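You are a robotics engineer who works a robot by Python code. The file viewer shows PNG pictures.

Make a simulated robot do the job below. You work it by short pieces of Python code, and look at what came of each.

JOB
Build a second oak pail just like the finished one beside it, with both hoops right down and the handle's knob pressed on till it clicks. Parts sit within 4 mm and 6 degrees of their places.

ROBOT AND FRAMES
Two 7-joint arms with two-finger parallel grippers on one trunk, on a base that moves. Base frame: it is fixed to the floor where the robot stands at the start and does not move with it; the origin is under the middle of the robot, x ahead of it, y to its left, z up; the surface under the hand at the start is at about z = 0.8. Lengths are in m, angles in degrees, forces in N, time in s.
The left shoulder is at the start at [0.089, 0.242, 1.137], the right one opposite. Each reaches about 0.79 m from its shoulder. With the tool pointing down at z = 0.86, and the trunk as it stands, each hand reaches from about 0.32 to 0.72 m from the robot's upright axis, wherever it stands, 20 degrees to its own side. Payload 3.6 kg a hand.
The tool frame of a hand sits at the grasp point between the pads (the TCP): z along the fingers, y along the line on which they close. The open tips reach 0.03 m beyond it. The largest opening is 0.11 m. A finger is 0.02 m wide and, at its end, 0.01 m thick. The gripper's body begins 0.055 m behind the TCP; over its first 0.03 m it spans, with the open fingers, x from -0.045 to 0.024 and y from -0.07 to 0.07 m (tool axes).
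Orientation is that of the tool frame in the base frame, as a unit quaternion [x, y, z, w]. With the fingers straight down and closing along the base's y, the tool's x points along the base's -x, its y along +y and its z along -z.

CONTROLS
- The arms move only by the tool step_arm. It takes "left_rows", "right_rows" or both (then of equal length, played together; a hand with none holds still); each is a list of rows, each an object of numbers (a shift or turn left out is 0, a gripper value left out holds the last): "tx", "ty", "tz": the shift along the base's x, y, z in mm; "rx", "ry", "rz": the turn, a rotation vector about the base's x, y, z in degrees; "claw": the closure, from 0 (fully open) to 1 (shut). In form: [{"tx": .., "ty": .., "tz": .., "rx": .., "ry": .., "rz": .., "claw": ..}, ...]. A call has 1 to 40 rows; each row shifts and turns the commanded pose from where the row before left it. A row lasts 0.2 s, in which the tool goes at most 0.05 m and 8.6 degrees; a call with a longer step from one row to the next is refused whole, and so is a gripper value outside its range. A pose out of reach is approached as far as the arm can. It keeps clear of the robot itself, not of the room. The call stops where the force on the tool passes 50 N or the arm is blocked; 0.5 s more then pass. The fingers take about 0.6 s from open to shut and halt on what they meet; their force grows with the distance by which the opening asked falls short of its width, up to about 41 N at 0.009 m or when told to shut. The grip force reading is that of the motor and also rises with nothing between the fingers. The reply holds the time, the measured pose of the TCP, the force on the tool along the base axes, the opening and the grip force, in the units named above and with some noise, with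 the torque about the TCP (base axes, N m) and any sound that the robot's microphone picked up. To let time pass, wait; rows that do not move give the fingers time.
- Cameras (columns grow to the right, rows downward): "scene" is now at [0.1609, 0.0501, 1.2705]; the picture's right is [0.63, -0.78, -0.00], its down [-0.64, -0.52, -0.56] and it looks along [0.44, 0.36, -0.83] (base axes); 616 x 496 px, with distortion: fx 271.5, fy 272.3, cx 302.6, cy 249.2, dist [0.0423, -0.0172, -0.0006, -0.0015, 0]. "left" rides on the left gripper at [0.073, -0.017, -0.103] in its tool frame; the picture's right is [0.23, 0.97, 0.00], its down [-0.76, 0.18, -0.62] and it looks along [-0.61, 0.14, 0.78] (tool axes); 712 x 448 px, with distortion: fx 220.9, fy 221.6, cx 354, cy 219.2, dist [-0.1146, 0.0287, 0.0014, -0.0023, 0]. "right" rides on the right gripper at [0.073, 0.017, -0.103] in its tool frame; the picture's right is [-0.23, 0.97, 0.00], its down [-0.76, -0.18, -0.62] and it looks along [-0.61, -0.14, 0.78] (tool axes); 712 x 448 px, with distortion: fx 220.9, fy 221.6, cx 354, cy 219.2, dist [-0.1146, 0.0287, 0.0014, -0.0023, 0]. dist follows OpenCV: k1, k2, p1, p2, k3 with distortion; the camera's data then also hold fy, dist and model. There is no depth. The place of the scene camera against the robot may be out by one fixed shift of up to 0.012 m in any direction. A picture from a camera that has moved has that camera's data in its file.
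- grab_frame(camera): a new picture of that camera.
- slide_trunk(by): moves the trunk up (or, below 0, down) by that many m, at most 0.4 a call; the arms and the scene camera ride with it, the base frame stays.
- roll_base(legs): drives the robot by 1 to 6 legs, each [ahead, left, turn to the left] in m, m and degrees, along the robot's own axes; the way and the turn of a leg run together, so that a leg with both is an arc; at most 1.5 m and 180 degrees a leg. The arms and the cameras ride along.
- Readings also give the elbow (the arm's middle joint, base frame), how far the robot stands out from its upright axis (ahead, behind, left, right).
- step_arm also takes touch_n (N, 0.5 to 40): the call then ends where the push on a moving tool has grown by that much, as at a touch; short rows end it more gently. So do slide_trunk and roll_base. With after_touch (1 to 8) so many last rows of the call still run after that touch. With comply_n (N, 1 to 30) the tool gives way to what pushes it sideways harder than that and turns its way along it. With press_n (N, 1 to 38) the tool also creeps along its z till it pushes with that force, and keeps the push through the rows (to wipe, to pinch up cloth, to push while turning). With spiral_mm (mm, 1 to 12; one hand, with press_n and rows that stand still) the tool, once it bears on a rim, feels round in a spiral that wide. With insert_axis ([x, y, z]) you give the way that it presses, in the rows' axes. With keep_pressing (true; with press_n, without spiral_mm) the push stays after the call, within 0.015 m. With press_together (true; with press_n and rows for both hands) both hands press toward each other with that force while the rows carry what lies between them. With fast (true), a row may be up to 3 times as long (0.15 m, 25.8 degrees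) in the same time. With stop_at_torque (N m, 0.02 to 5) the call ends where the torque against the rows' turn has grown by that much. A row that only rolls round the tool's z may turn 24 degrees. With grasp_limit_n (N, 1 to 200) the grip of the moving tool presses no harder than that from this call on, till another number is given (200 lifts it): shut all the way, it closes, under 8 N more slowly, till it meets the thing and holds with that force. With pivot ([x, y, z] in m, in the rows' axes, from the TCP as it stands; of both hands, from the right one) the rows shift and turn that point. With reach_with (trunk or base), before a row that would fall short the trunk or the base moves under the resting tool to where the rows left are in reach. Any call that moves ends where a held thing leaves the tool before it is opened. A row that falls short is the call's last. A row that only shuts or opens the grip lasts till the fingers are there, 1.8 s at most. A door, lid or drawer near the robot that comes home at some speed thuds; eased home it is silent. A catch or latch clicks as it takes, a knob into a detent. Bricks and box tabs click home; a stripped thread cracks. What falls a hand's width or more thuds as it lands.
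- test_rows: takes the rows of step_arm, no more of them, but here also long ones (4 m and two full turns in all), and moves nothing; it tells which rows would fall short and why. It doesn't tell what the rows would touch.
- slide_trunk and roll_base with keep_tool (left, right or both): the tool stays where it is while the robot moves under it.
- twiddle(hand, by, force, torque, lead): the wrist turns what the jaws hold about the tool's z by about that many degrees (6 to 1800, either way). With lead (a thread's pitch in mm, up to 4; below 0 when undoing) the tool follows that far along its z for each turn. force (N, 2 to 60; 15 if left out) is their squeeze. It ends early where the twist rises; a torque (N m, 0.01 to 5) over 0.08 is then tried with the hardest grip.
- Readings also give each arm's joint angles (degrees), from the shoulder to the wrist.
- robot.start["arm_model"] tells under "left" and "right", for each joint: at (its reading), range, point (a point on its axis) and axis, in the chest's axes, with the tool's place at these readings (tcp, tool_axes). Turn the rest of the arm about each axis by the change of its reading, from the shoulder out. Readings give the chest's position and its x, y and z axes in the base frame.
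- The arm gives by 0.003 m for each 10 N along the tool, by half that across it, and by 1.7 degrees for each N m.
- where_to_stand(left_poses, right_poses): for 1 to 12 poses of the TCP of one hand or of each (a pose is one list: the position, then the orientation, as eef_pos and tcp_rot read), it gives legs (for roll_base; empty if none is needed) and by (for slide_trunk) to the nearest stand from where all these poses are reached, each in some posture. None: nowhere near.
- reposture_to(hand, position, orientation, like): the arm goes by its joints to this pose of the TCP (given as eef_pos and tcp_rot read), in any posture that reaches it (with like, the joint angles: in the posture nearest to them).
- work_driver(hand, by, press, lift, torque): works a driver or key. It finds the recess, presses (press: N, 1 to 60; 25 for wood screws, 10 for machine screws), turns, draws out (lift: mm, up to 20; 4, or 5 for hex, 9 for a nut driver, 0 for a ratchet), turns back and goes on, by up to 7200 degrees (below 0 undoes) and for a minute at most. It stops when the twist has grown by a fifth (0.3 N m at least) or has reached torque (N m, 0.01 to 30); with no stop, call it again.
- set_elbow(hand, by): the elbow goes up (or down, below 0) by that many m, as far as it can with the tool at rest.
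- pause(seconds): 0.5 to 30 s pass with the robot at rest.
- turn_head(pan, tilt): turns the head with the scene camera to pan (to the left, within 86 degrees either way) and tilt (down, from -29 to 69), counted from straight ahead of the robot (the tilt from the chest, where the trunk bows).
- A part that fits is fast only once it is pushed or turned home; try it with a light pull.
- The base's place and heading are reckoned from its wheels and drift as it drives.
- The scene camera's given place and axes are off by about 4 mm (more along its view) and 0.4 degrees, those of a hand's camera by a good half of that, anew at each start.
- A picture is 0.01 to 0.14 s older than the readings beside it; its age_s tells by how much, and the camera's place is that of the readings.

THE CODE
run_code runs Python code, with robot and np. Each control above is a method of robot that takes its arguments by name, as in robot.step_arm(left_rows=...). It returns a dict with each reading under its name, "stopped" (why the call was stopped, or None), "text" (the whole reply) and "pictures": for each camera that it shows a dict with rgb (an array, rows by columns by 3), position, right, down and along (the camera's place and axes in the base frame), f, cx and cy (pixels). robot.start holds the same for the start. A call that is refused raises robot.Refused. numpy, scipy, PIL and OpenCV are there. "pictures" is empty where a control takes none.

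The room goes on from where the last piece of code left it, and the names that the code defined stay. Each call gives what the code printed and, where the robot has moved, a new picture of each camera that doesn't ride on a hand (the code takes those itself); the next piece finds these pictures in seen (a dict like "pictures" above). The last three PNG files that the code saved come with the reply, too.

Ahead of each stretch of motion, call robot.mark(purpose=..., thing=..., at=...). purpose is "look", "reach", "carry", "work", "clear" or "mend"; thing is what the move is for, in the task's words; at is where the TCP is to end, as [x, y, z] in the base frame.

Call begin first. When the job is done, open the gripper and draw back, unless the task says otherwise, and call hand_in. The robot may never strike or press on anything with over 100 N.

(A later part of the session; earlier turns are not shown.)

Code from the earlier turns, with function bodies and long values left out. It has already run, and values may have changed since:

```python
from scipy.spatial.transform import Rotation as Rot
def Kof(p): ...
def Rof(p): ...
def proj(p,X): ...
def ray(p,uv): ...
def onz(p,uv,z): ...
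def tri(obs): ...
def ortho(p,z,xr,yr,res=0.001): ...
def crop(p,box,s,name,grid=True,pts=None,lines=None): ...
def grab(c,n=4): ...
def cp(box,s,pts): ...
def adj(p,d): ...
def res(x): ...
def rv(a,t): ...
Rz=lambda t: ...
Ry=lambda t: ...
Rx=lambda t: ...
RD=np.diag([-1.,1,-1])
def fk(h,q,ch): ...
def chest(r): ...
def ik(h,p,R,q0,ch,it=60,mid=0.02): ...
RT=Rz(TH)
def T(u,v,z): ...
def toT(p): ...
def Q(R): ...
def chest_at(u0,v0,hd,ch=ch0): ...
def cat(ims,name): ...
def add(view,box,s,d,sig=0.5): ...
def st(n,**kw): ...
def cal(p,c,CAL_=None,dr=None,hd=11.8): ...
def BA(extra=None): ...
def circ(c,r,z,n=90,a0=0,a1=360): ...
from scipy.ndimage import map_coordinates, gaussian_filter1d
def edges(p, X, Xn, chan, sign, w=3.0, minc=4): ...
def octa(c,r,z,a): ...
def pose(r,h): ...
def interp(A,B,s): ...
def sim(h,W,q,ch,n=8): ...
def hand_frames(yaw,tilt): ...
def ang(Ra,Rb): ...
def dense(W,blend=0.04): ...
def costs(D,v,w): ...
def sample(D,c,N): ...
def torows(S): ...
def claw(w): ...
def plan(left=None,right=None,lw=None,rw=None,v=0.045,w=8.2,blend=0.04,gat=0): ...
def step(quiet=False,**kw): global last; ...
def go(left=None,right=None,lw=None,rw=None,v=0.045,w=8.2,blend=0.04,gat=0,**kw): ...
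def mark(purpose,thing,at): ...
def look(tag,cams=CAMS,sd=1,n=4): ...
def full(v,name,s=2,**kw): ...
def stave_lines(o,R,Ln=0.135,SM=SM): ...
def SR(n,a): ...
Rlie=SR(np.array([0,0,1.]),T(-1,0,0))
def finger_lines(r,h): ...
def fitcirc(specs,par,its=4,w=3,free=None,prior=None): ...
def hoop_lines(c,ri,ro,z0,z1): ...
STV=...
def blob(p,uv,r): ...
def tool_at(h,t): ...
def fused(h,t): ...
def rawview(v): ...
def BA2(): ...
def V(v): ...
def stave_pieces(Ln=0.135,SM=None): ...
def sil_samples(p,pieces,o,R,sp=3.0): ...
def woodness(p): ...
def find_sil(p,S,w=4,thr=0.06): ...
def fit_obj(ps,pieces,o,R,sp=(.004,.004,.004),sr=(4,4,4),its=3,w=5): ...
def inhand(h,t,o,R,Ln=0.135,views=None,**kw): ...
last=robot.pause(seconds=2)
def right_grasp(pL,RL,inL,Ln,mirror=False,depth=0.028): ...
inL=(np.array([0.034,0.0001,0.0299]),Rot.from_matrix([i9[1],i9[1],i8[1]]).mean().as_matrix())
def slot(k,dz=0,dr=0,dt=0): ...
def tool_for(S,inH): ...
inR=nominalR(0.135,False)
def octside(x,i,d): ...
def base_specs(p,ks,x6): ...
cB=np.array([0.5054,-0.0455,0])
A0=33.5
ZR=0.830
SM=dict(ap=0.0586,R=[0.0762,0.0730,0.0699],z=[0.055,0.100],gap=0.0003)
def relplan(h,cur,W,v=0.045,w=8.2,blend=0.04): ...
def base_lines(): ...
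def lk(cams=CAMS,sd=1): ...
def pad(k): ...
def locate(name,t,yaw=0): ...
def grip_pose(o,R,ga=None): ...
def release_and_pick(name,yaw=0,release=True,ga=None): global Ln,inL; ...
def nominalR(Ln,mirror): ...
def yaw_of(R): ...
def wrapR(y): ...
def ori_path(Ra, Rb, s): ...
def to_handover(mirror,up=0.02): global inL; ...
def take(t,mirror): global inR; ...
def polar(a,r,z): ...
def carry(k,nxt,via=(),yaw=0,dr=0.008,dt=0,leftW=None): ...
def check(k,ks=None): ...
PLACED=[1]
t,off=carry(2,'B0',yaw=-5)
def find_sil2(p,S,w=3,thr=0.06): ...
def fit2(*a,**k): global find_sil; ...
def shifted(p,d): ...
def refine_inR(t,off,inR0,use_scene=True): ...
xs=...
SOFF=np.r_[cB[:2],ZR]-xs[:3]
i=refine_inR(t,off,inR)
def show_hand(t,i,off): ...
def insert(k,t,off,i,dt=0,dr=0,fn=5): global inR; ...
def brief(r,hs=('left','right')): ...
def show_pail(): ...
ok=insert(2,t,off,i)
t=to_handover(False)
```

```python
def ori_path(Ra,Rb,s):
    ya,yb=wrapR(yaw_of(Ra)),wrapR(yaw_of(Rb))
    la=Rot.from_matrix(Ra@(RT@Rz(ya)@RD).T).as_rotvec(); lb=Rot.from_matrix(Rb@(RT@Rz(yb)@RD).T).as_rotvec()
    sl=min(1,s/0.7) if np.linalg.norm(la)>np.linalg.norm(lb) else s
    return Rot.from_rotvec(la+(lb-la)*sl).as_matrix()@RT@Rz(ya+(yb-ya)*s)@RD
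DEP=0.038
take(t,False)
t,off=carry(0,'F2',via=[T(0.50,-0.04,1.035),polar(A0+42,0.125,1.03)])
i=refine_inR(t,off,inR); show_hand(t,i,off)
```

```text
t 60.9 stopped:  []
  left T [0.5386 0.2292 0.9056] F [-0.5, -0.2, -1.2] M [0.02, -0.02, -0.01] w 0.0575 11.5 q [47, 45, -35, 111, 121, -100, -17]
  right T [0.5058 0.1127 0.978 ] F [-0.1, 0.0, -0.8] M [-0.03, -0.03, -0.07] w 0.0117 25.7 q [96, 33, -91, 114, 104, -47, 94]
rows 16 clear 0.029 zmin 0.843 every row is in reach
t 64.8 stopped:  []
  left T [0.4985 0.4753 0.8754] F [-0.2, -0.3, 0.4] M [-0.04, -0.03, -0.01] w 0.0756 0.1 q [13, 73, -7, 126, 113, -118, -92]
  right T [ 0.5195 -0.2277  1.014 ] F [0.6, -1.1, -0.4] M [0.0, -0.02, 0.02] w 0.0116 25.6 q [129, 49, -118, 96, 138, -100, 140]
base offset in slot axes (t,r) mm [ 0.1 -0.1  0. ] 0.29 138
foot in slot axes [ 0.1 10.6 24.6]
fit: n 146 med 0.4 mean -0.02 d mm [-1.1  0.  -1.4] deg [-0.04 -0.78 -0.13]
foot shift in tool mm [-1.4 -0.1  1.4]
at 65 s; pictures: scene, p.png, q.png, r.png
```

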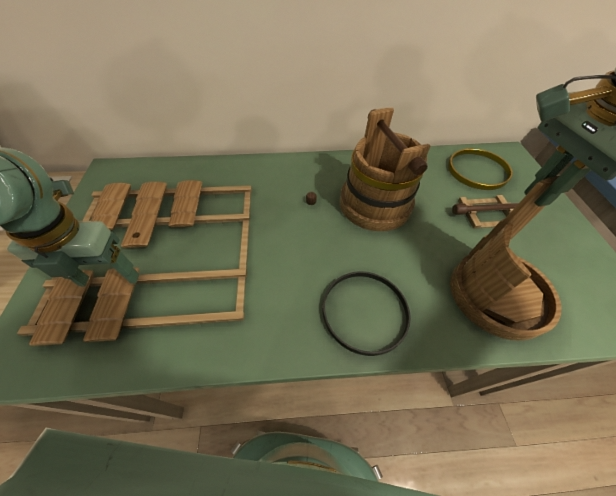

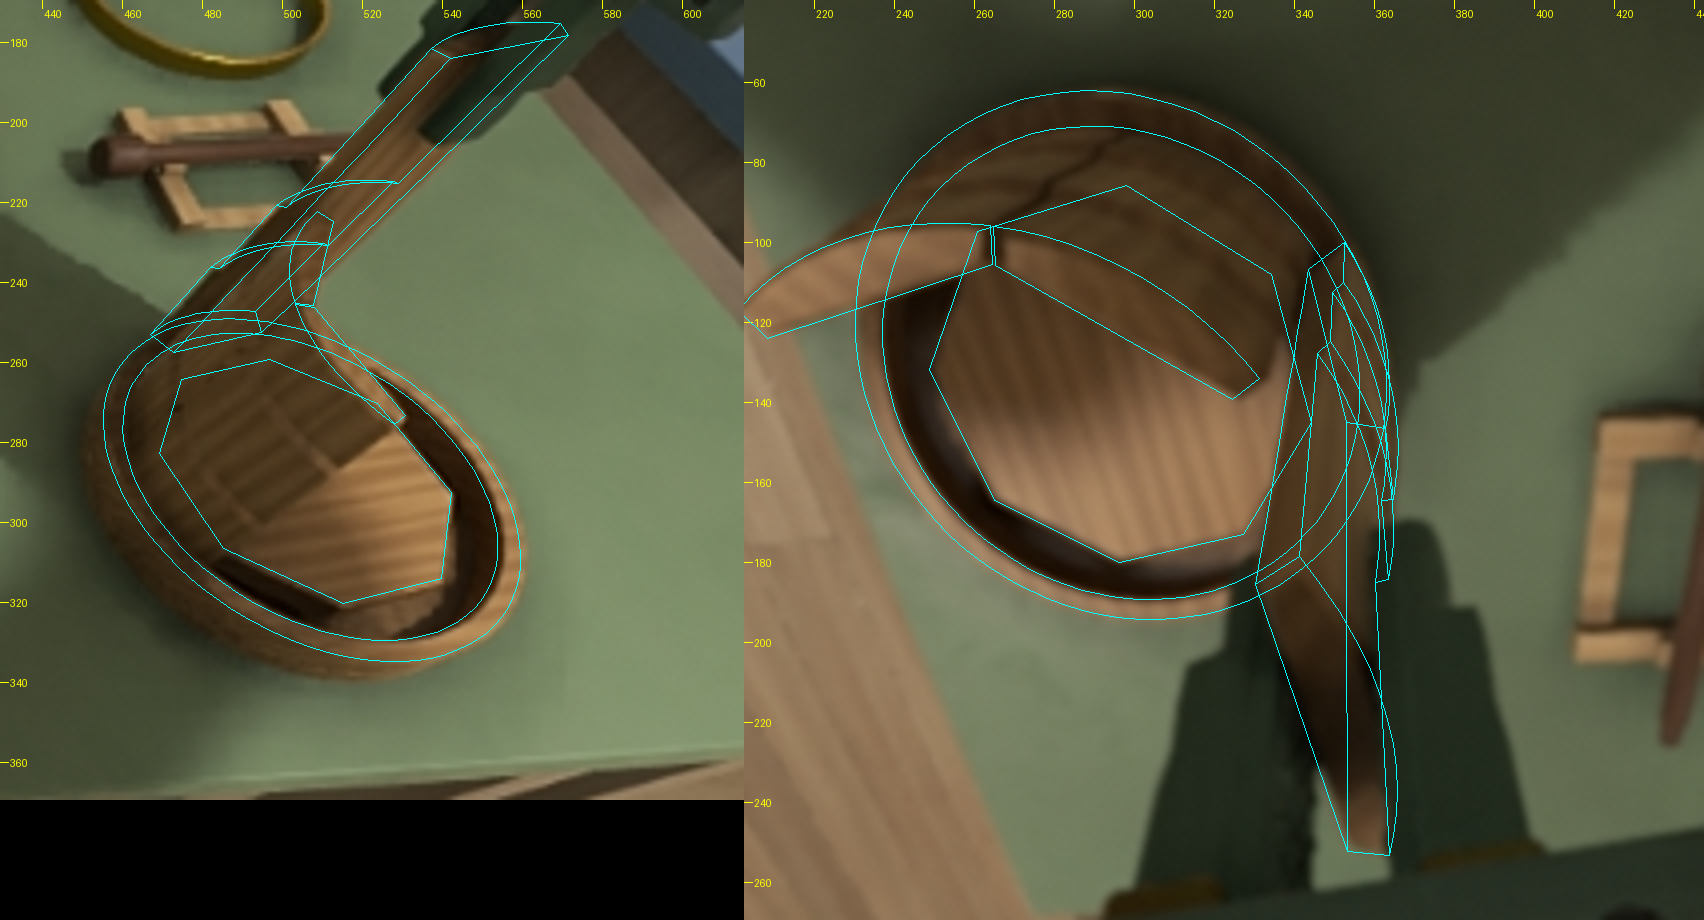

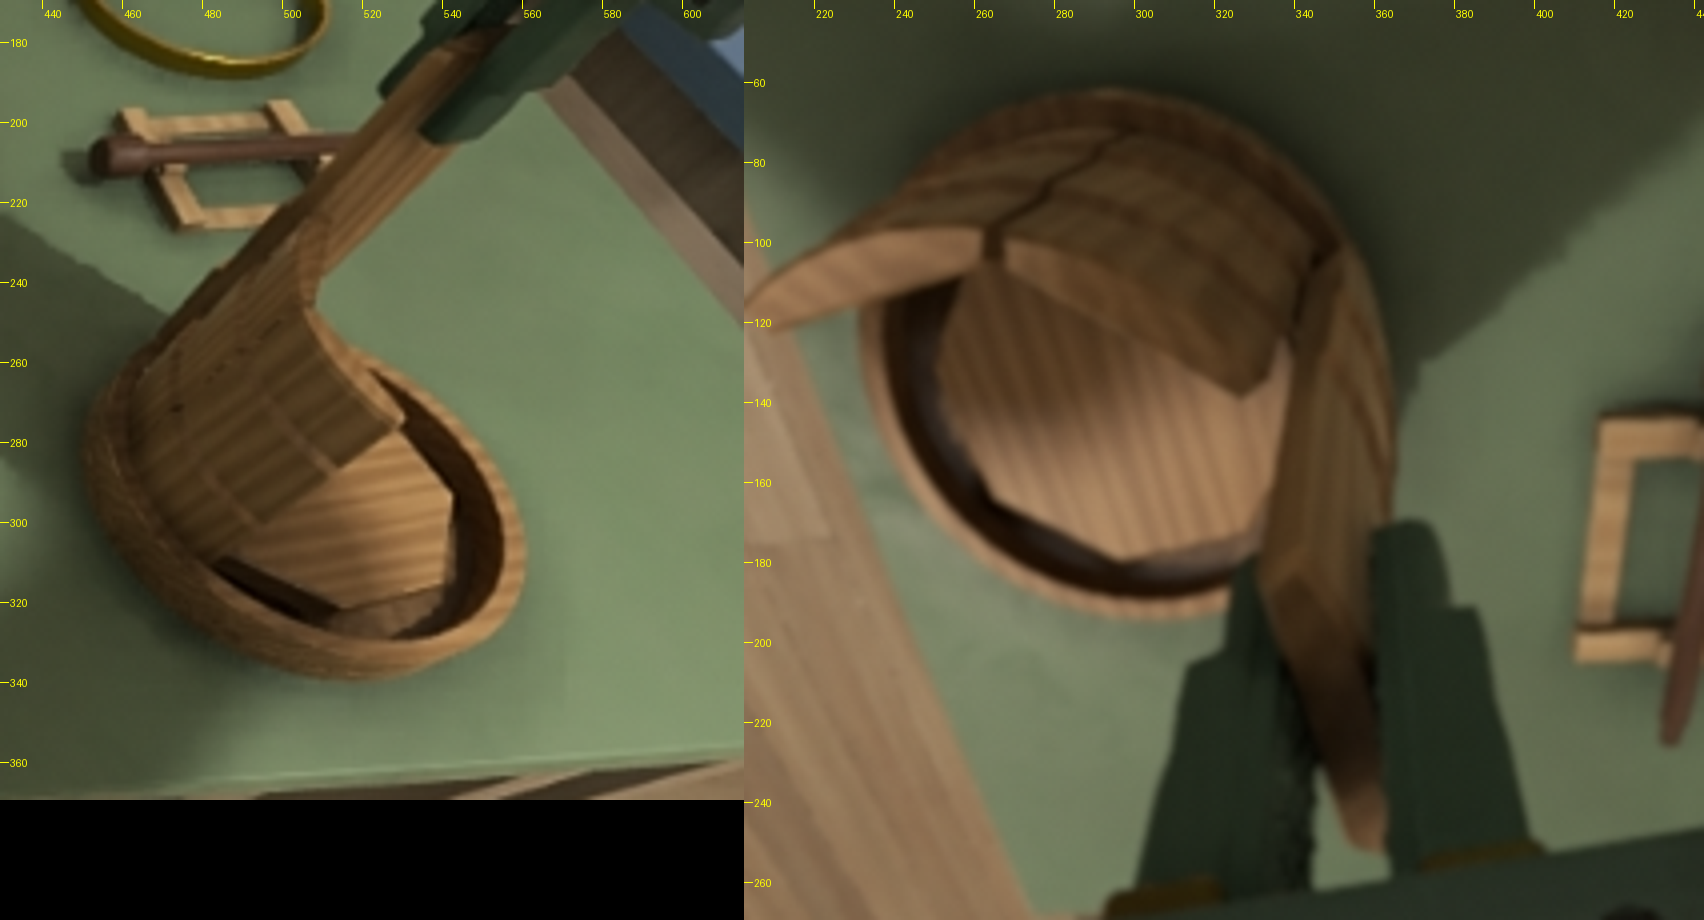

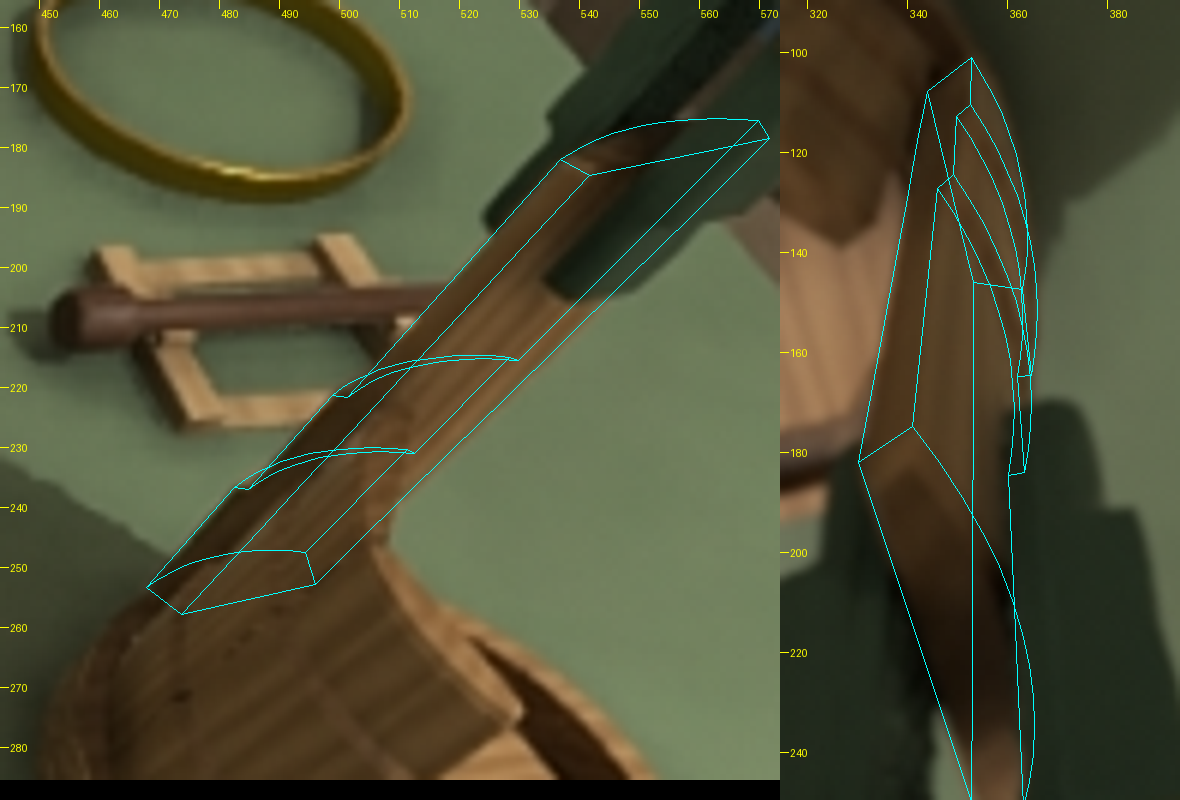

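```python
print('elbows',toT(last['left_elbow']),toT(last['right_elbow']))
im=interp(inR,i,0.6)
ok=insert(0,t,off,im,dt=0.0002)
if ok:
    PLACED.append(0); release_and_pick('F2'); show_pail()
    t=lk(['left']); crop(V('left'+t),(270,90,450,280),4,'b.png')
```

```text
elbows [0.286  0.6715 1.0462] [ 0.2565 -0.3447  1.2326]
t 67.6 stopped: stopped in row 11 (right hand): the force on the tool changed by as much as was asked; the []
  left T [0.4983 0.4752 0.8757] F [0.6, 0.7, -0.6] M [-0.03, 0.04, 0.0] w 0.0756 0.1 q [13, 73, -7, 126, 113, -118, -92]
  right T [ 0.5103 -0.231   0.9898] F [0.1, -0.1, -1.2] M [0.01, -0.02, 0.03] w 0.0116 25.5 q [127, 52, -118, 99, 134, -96, 139]
foot in slot axes [-0.1  0.9 -0. ]
fit: n 98 med 0.14 mean -0.02 d mm [-0.5  1.2 -0.1] deg [-0.01  0.    0.02]
F2 [0.5355 0.475  0.814 ]
t 70.4 stopped:  []
  left T [0.4985 0.4738 0.8439] F [-0.7, -0.2, -0.5] M [0.01, 0.02, 0.03] w 0.0578 9.7 q [10, 69, -8, 125, 106, -116, -95]
  right T [ 0.5093 -0.2306  1.036 ] F [1.0, -0.4, 0.9] M [0.0, 0.02, -0.04] w 0.0315 0.1 q [132, 51, -118, 97, 141, -103, 141]
at 70 s; pictures: scene, s.png, b.png
```

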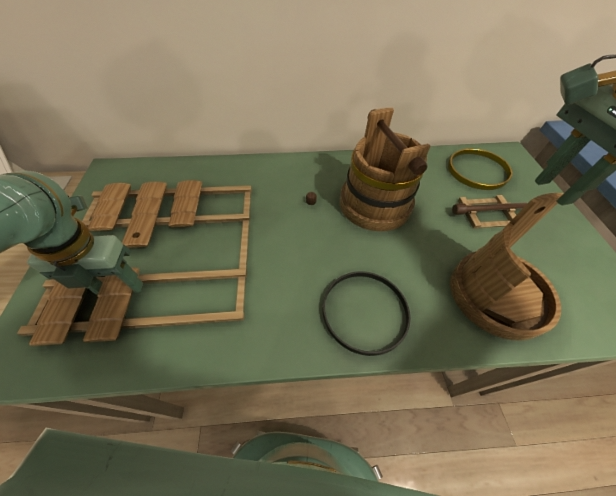

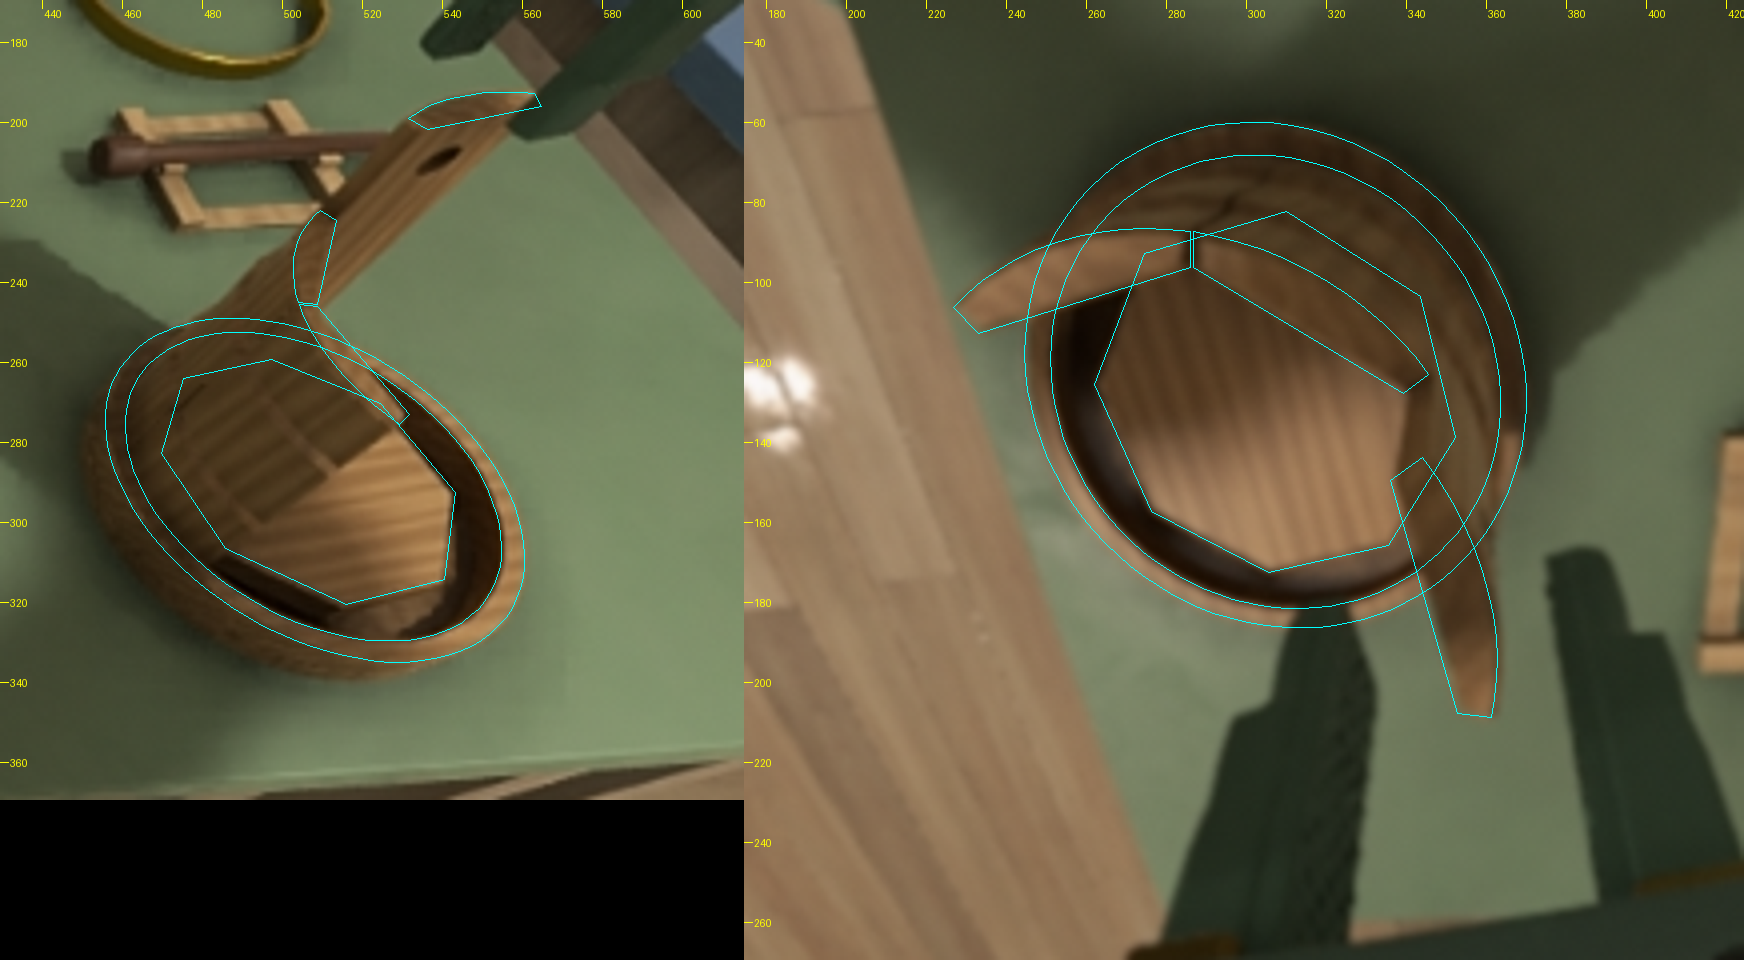

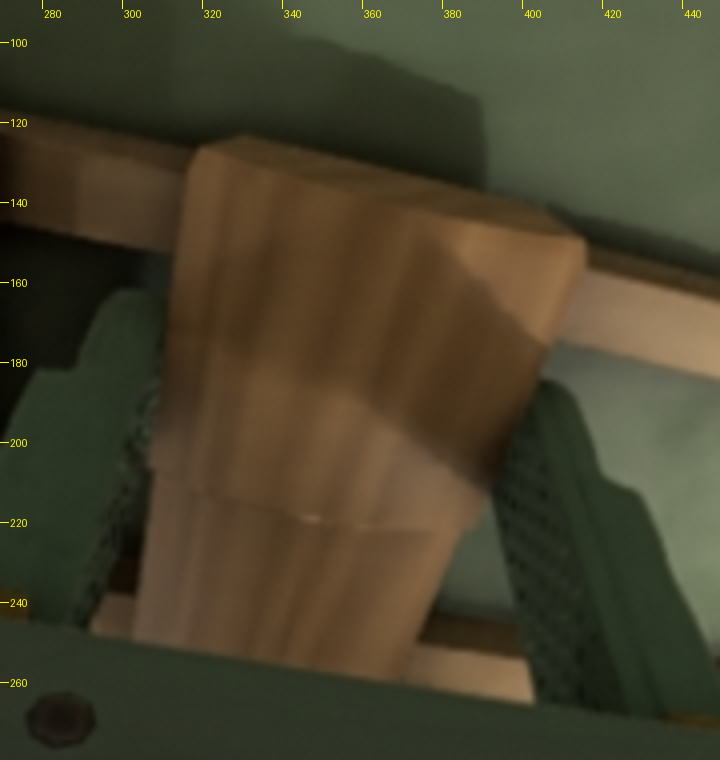

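```python
DEP=0.025
t=to_handover(True,up=0.03); print(inL)
```

```text
19 32 every row is in reach
t 77.3 stopped:  []
  left T [0.5376 0.2318 0.9059] F [-0.5, 0.0, -1.2] M [0.02, 0.02, 0.03] w 0.0578 9.9 q [46, 44, -34, 111, 121, -100, -17]
  right T [0.5052 0.1026 0.9933] F [-1.2, -0.3, -0.8] M [-0.02, 0.02, -0.03] w 0.0315 0.0 q [74, 29, -62, 115, 103, -76, -79]
fit: n 189 med 0.38 mean 0.04 d mm [-0.7 -0.5  0.5] deg [ 0.67  0.28 -1.94]
(array([ 0.0375, -0.0007,  0.0295]), array([[ 0.0051, -0.0115, -0.9999],
       [ 0.9994,  0.0339,  0.0047],
       [ 0.0338, -0.9994,  0.0117]]))
at 77 s; pictures: scene, h.png
```

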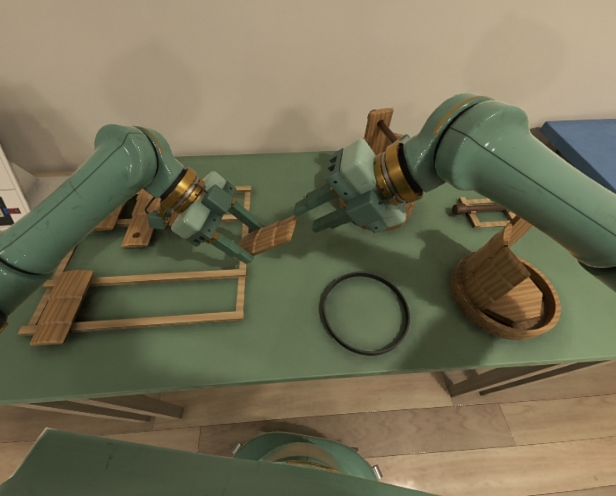

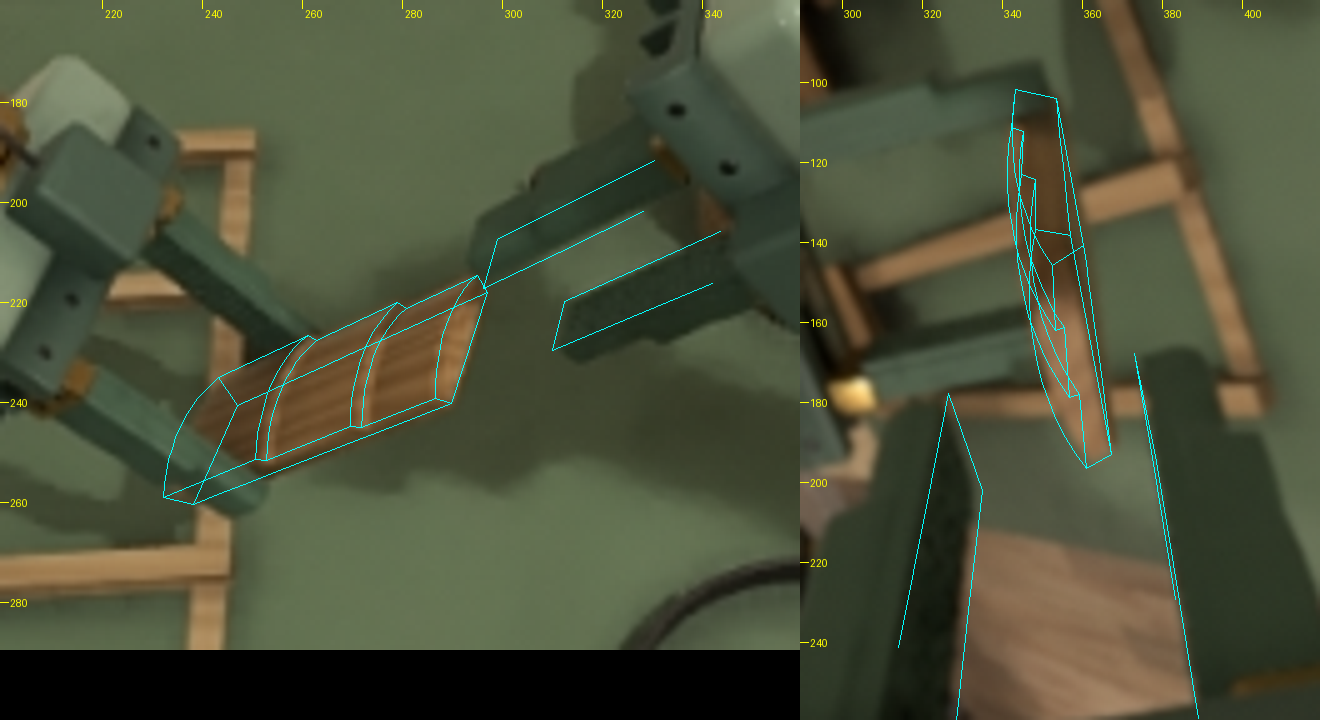

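```python
def seg_d(A,B,X):
    d=B-A; s=np.clip((X-A)@d/(d@d),0,1); return np.linalg.norm(X-(A+s[:,None]*d),axis=1).min()
def arm_clear(h,q,ch,ks):
    X=np.vstack([np.vstack(stave_lines(*slot(j),0.185 if j%4==0 else 0.135,SM)) for j in ks])
    pts=fk(h,q,ch)[2]; return round(min(seg_d(pts[1],pts[3],X),seg_d(pts[3],pts[5],X)),3),toT(pts[3]).round(3)
ch=chest(last); q=last['right_joint angles']
print(arm_clear('right',q,ch,PLACED),arm_clear('right',q,ch,[3,5,6,7]))
pL,RL=fused('left',t); pr,RR,a=right_grasp(pL,RL,inL,Ln,True,DEP)
q2=ik('right',pr,RR,q,ch,mid=0)[0]; print(q2,arm_clear('right',q2,ch,PLACED),arm_clear('right',q2,ch,[3,5,6,7]))
print(robot.test_rows(right_rows=relplan('right',fused('right',t),[(pr,RR)],v=0.022)))
```

```text
(np.float64(0.112), array([ 0.33 , -0.266,  1.023])) (np.float64(0.094), array([ 0.33 , -0.266,  1.023]))
[ 69.5186  23.0166 -64.6064 110.2533  94.4127 -72.5013 -78.4682] (np.float64(0.078), array([ 0.336, -0.235,  0.995])) (np.float64(0.063), array([ 0.336, -0.235,  0.995]))
{'stopped': None, 'text': 'every row is in reach', 'every row is in reach': '', 'pictures': {}}
at 77 s; pictures: scene
```

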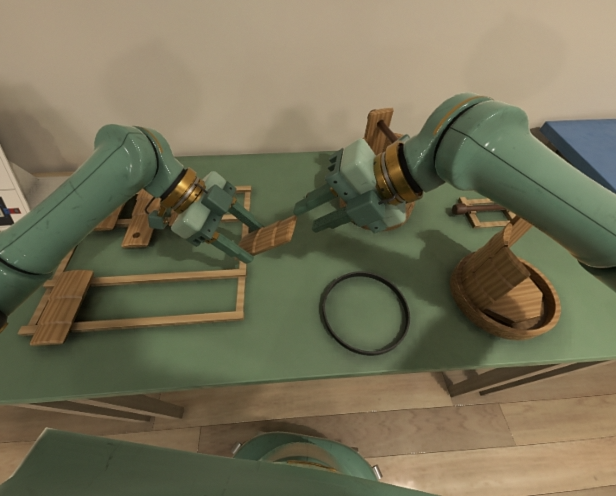

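```python
mark('reach','stave',pr)
last=robot.set_elbow(hand='right',by=0.09); brief(last); print(toT(last['right_elbow']))
t=lk()
def carry(k,nxt,via=(),yaw=0,dr=0.008,dt=0,leftW=None,out_=(0.06,0)):
    pL,RL=pose(last,'left'); pR,RR=pose(last,'right')
    tg=tool_for(slot(k,0.025,dr,dt),inR); out=tool_for(slot(k,0.035,out_[0],out_[1]+dt),inR)
    pts=[pR-RR[:,2]*0.04+RL[:,2]*0.015]+[np.array(v) for v in via]+[out[0]]
    if len(pts)==2: pts=[pts[0],(pts[0]+pts[1])/2+[0,0,0.012],pts[1]]
    s=np.r_[0,np.cumsum(np.linalg.norm(np.diff(pts,axis=0),axis=1))]; s/=s[-1]
    RW=[(p,ori_path(RR,tg[1],si)) for p,si in zip(pts,s)]+[tg]
    if leftW is None:
        Rl=Rz(yaw)@Rlie; G=grip_pose(T(STV[nxt][0],STV[nxt][1],0.8128),Rl); hov=G[0]+[0,0,0.033]
        leftW=[(hov+[0,0,0.03],interp((0,RL),(0,G[1]),0.9)[1]),(hov,G[1])]
    LW=[(pL-RL[:,2]*0.04,RL)]+leftW
    kk=plan(LW,RW,v=0.033,w=7.5)
    kk['left_rows']=[{'claw':claw(0.076)}]+kk['left_rows']; kk['right_rows']=[{}]+kk['right_rows']
    Xs=np.vstack(stave_lines(np.zeros(3),np.eye(3),Ln,SM)); mn=9; zmin=9
    St=np.vstack([np.vstack([L[:,:2] for L in stave_lines(*slot(j),SM=SM)]) for j in PLACED])
    for p,R in dense([(pR,RR)]+RW)[:-21]:
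        W=(Xs@inR[1].T+inR[0])@R.T+p; zmin=min(zmin,W[:,2].min())
        mn=min(mn,np.linalg.norm(W[:,None,:2]-St[None],axis=2).min())
    tx=robot.test_rows(**{h:v[:40] for h,v in kk.items()})['text']; print('rows',len(kk['left_rows']),'clear',round(mn,3),'zmin',round(zmin,3),tx)
    assert tx.startswith('every') and mn>0.012 and zmin>0.835
    mark('carry','stave',tg[0]); r=step(**kk); assert not r['stopped']
    print('elbows',toT(last['left_elbow']),toT(last['right_elbow']))
    return check(k)
take(t,True); print(arm_clear('right',last['right_joint angles'],chest(last),PLACED))
t,off=carry(7,'F3',via=[T(0.42,-0.04,1.0),T(0.345,-0.19,1.0),T(0.39,-0.30,0.995)],out_=(0.025,0.035),dt=0.003)
i=refine_inR(t,off,inR); show_hand(t,i,off)
```

```text
t 78.5 stopped:  []
  left T [0.5376 0.2318 0.9059] F [0.2, -0.4, -1.3] M [0.02, -0.03, 0.03] w 0.0578 10.2 q [46, 45, -34, 111, 121, -100, -17]
  right T [0.5051 0.1028 0.9931] F [0.8, 0.7, -0.3] M [-0.01, 0.0, -0.03] w 0.0315 0.0 q [95, 34, -86, 115, 106, -53, -85]
[ 0.3384 -0.2926  1.1083]
t 81.2 stopped:  []
  left T [0.5379 0.2321 0.9063] F [0.5, 1.2, 1.2] M [-0.07, 0.03, -0.03] w 0.0578 10.0 q [46, 45, -34, 111, 121, -100, -17]
  right T [0.5145 0.1411 0.9549] F [0.9, -1.0, 0.2] M [-0.08, -0.07, 0.06] w 0.011 18.7 q [91, 27, -89, 110, 98, -48, -82]
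(np.float64(0.14), array([ 0.357, -0.26 ,  1.089]))
rows 22 clear 0.027 zmin 0.843 every row is in reach
t 86.3 stopped:  []
  left T [0.4971 0.5587 0.8755] F [-0.4, 0.0, 0.6] M [0.0, -0.01, 0.03] w 0.0755 0.1 q [-10, 66, 24, 119, 116, -127, -106]
  right T [ 0.5036 -0.2847  0.9787] F [-0.6, 0.5, -1.2] M [0.01, 0.01, -0.02] w 0.0111 23.9 q [120, 58, -110, 95, 131, -103, 0]
elbows [0.2352 0.6731 1.0172] [ 0.2257 -0.3704  1.1887]
base offset in slot axes (t,r) mm [2.6 1.4 0. ] 0.3 136
foot in slot axes [ 3.4  7.5 26.7]
fit: n 119 med 0.25 mean -0.09 d mm [-0.6  0.5  0.1] deg [-0.08 -0.86  0.55]
foot shift in tool mm [ 1.4 -0.3 -0.1]
at 86 s; pictures: scene, p.png, q.png, r.png
```

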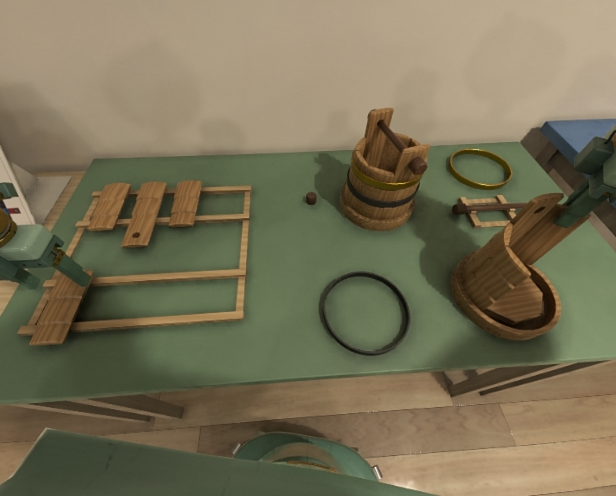

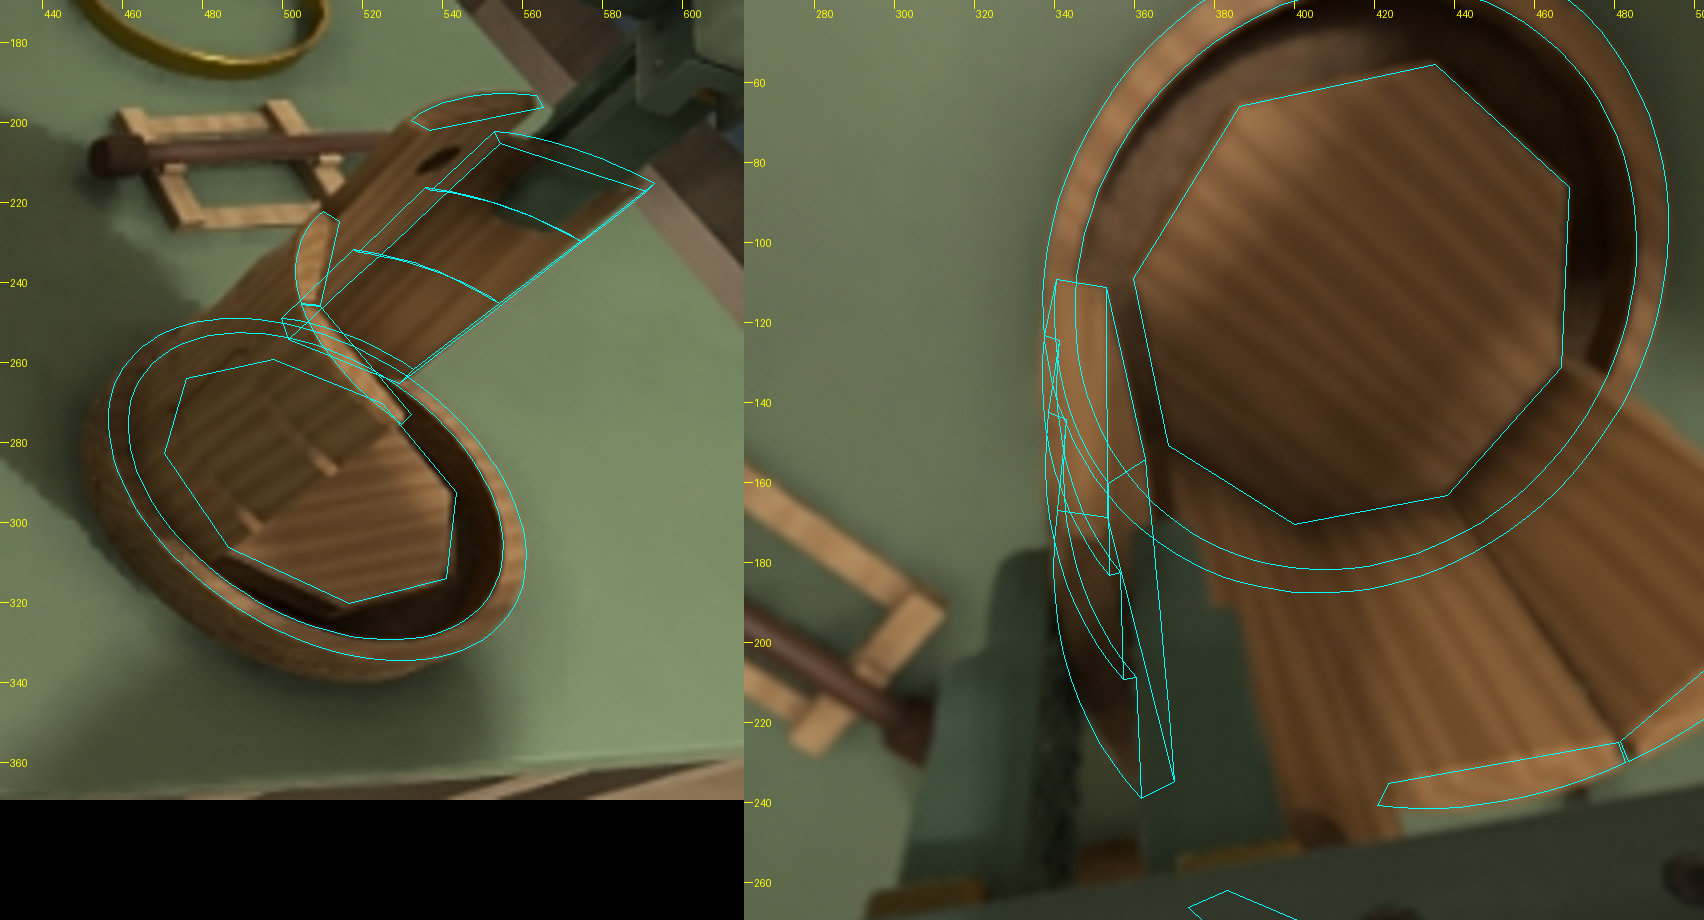

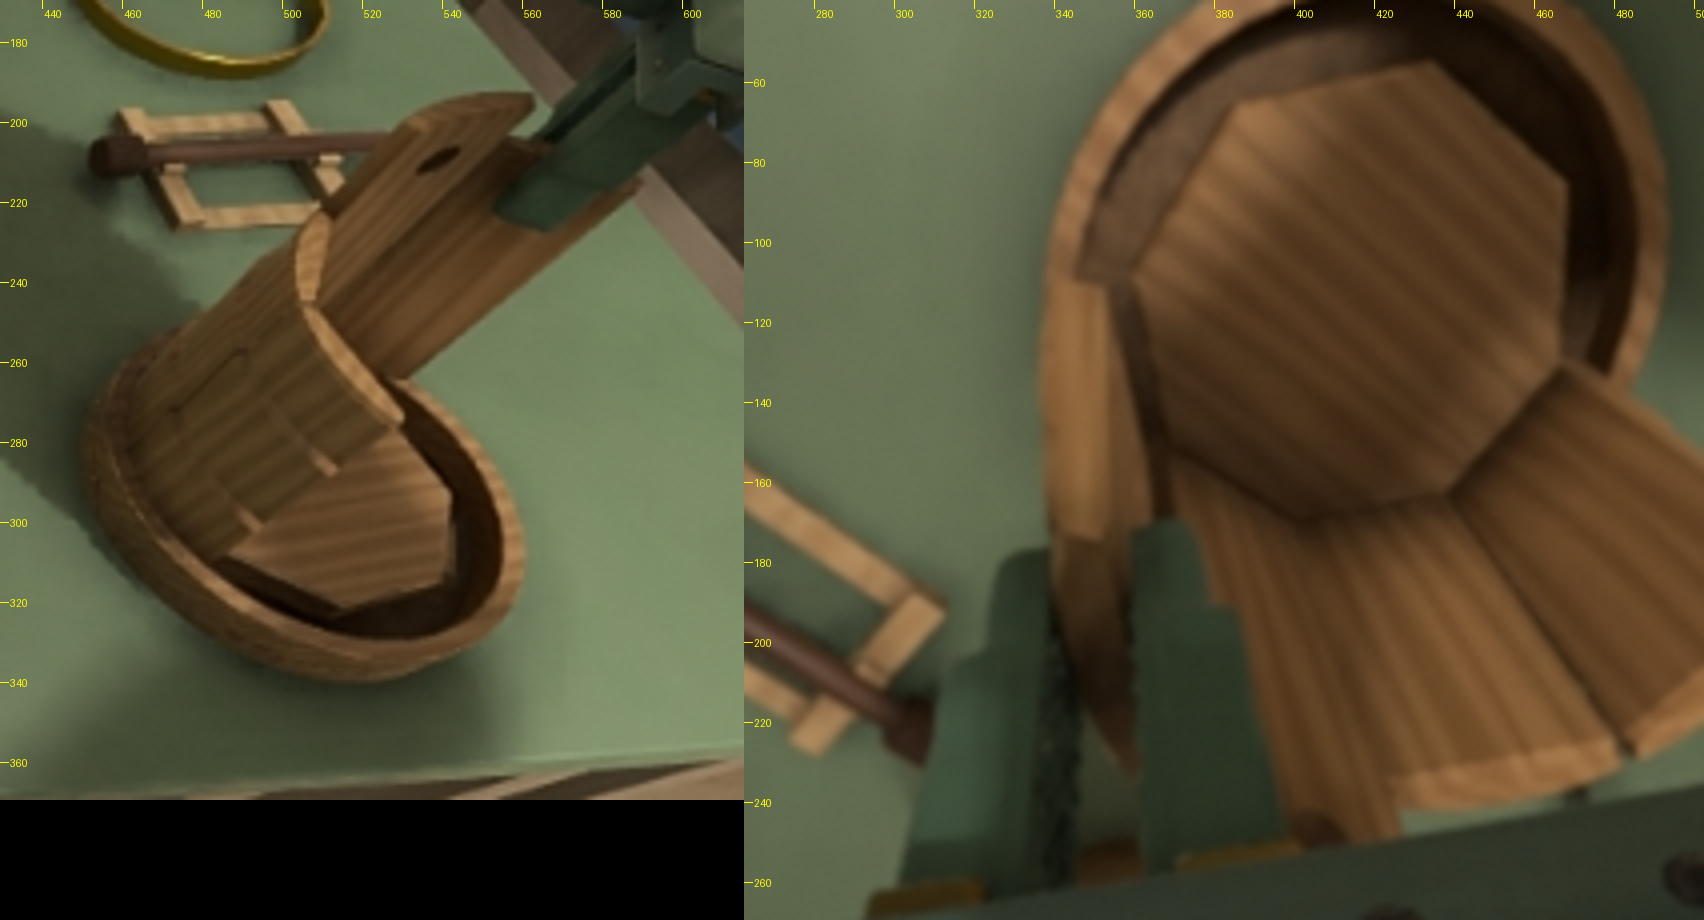

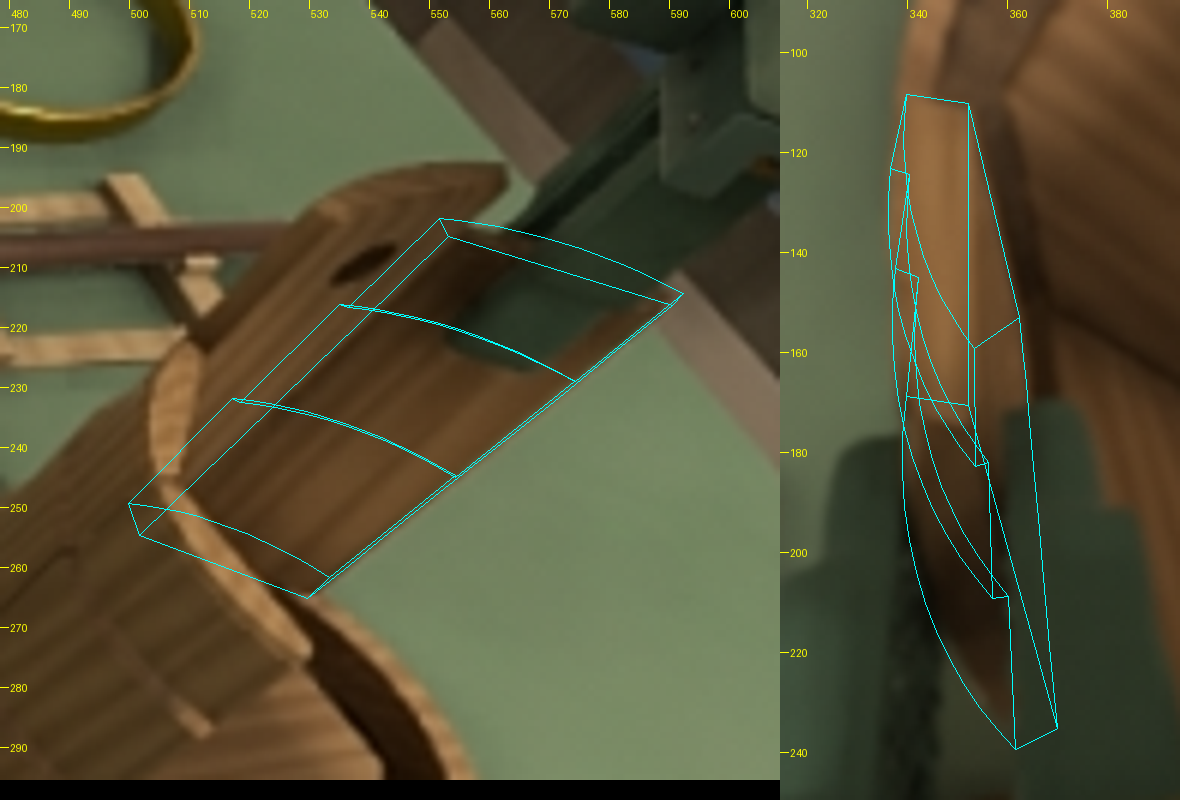

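```python
ok=insert(7,t,off,interp(inR,i,0.3),dt=0.0002)
if ok:
    PLACED.append(7); release_and_pick('F3'); show_pail()
    t=lk(['left']); crop(V('left'+t),(270,90,450,280),4,'b.png')
```

```text
t 88.7 stopped: stopped in row 10 (right hand): the force on the tool changed by as much as was asked; the []
  left T [0.4973 0.5586 0.8752] F [0.1, 0.2, 0.3] M [-0.01, -0.02, -0.03] w 0.0755 0.0 q [-10, 66, 24, 119, 116, -127, -106]
  right T [ 0.4993 -0.2814  0.9526] F [0.9, 1.3, -0.9] M [0.03, 0.0, 0.02] w 0.0111 24.2 q [117, 59, -110, 97, 128, -99, 0]
foot in slot axes [2.9 1.9 0.6]
fit: n 96 med 0.16 mean -0.01 d mm [-0.6  1.7  0.4] deg [0.02 0.23 0.02]
F3 [0.5344 0.5601 0.8145]
t 91.6 stopped:  []
  left T [0.4959 0.5597 0.8435] F [0.5, 0.1, 0.1] M [-0.01, 0.03, 0.0] w 0.0574 10.4 q [-9, 61, 20, 117, 108, -125, -110]
  right T [ 0.4985 -0.2812  0.9995] F [-0.7, -0.1, -0.9] M [0.04, -0.03, 0.04] w 0.0323 0.0 q [122, 59, -109, 96, 134, -106, 2]
at 92 s; pictures: scene, s.png, b.png
```

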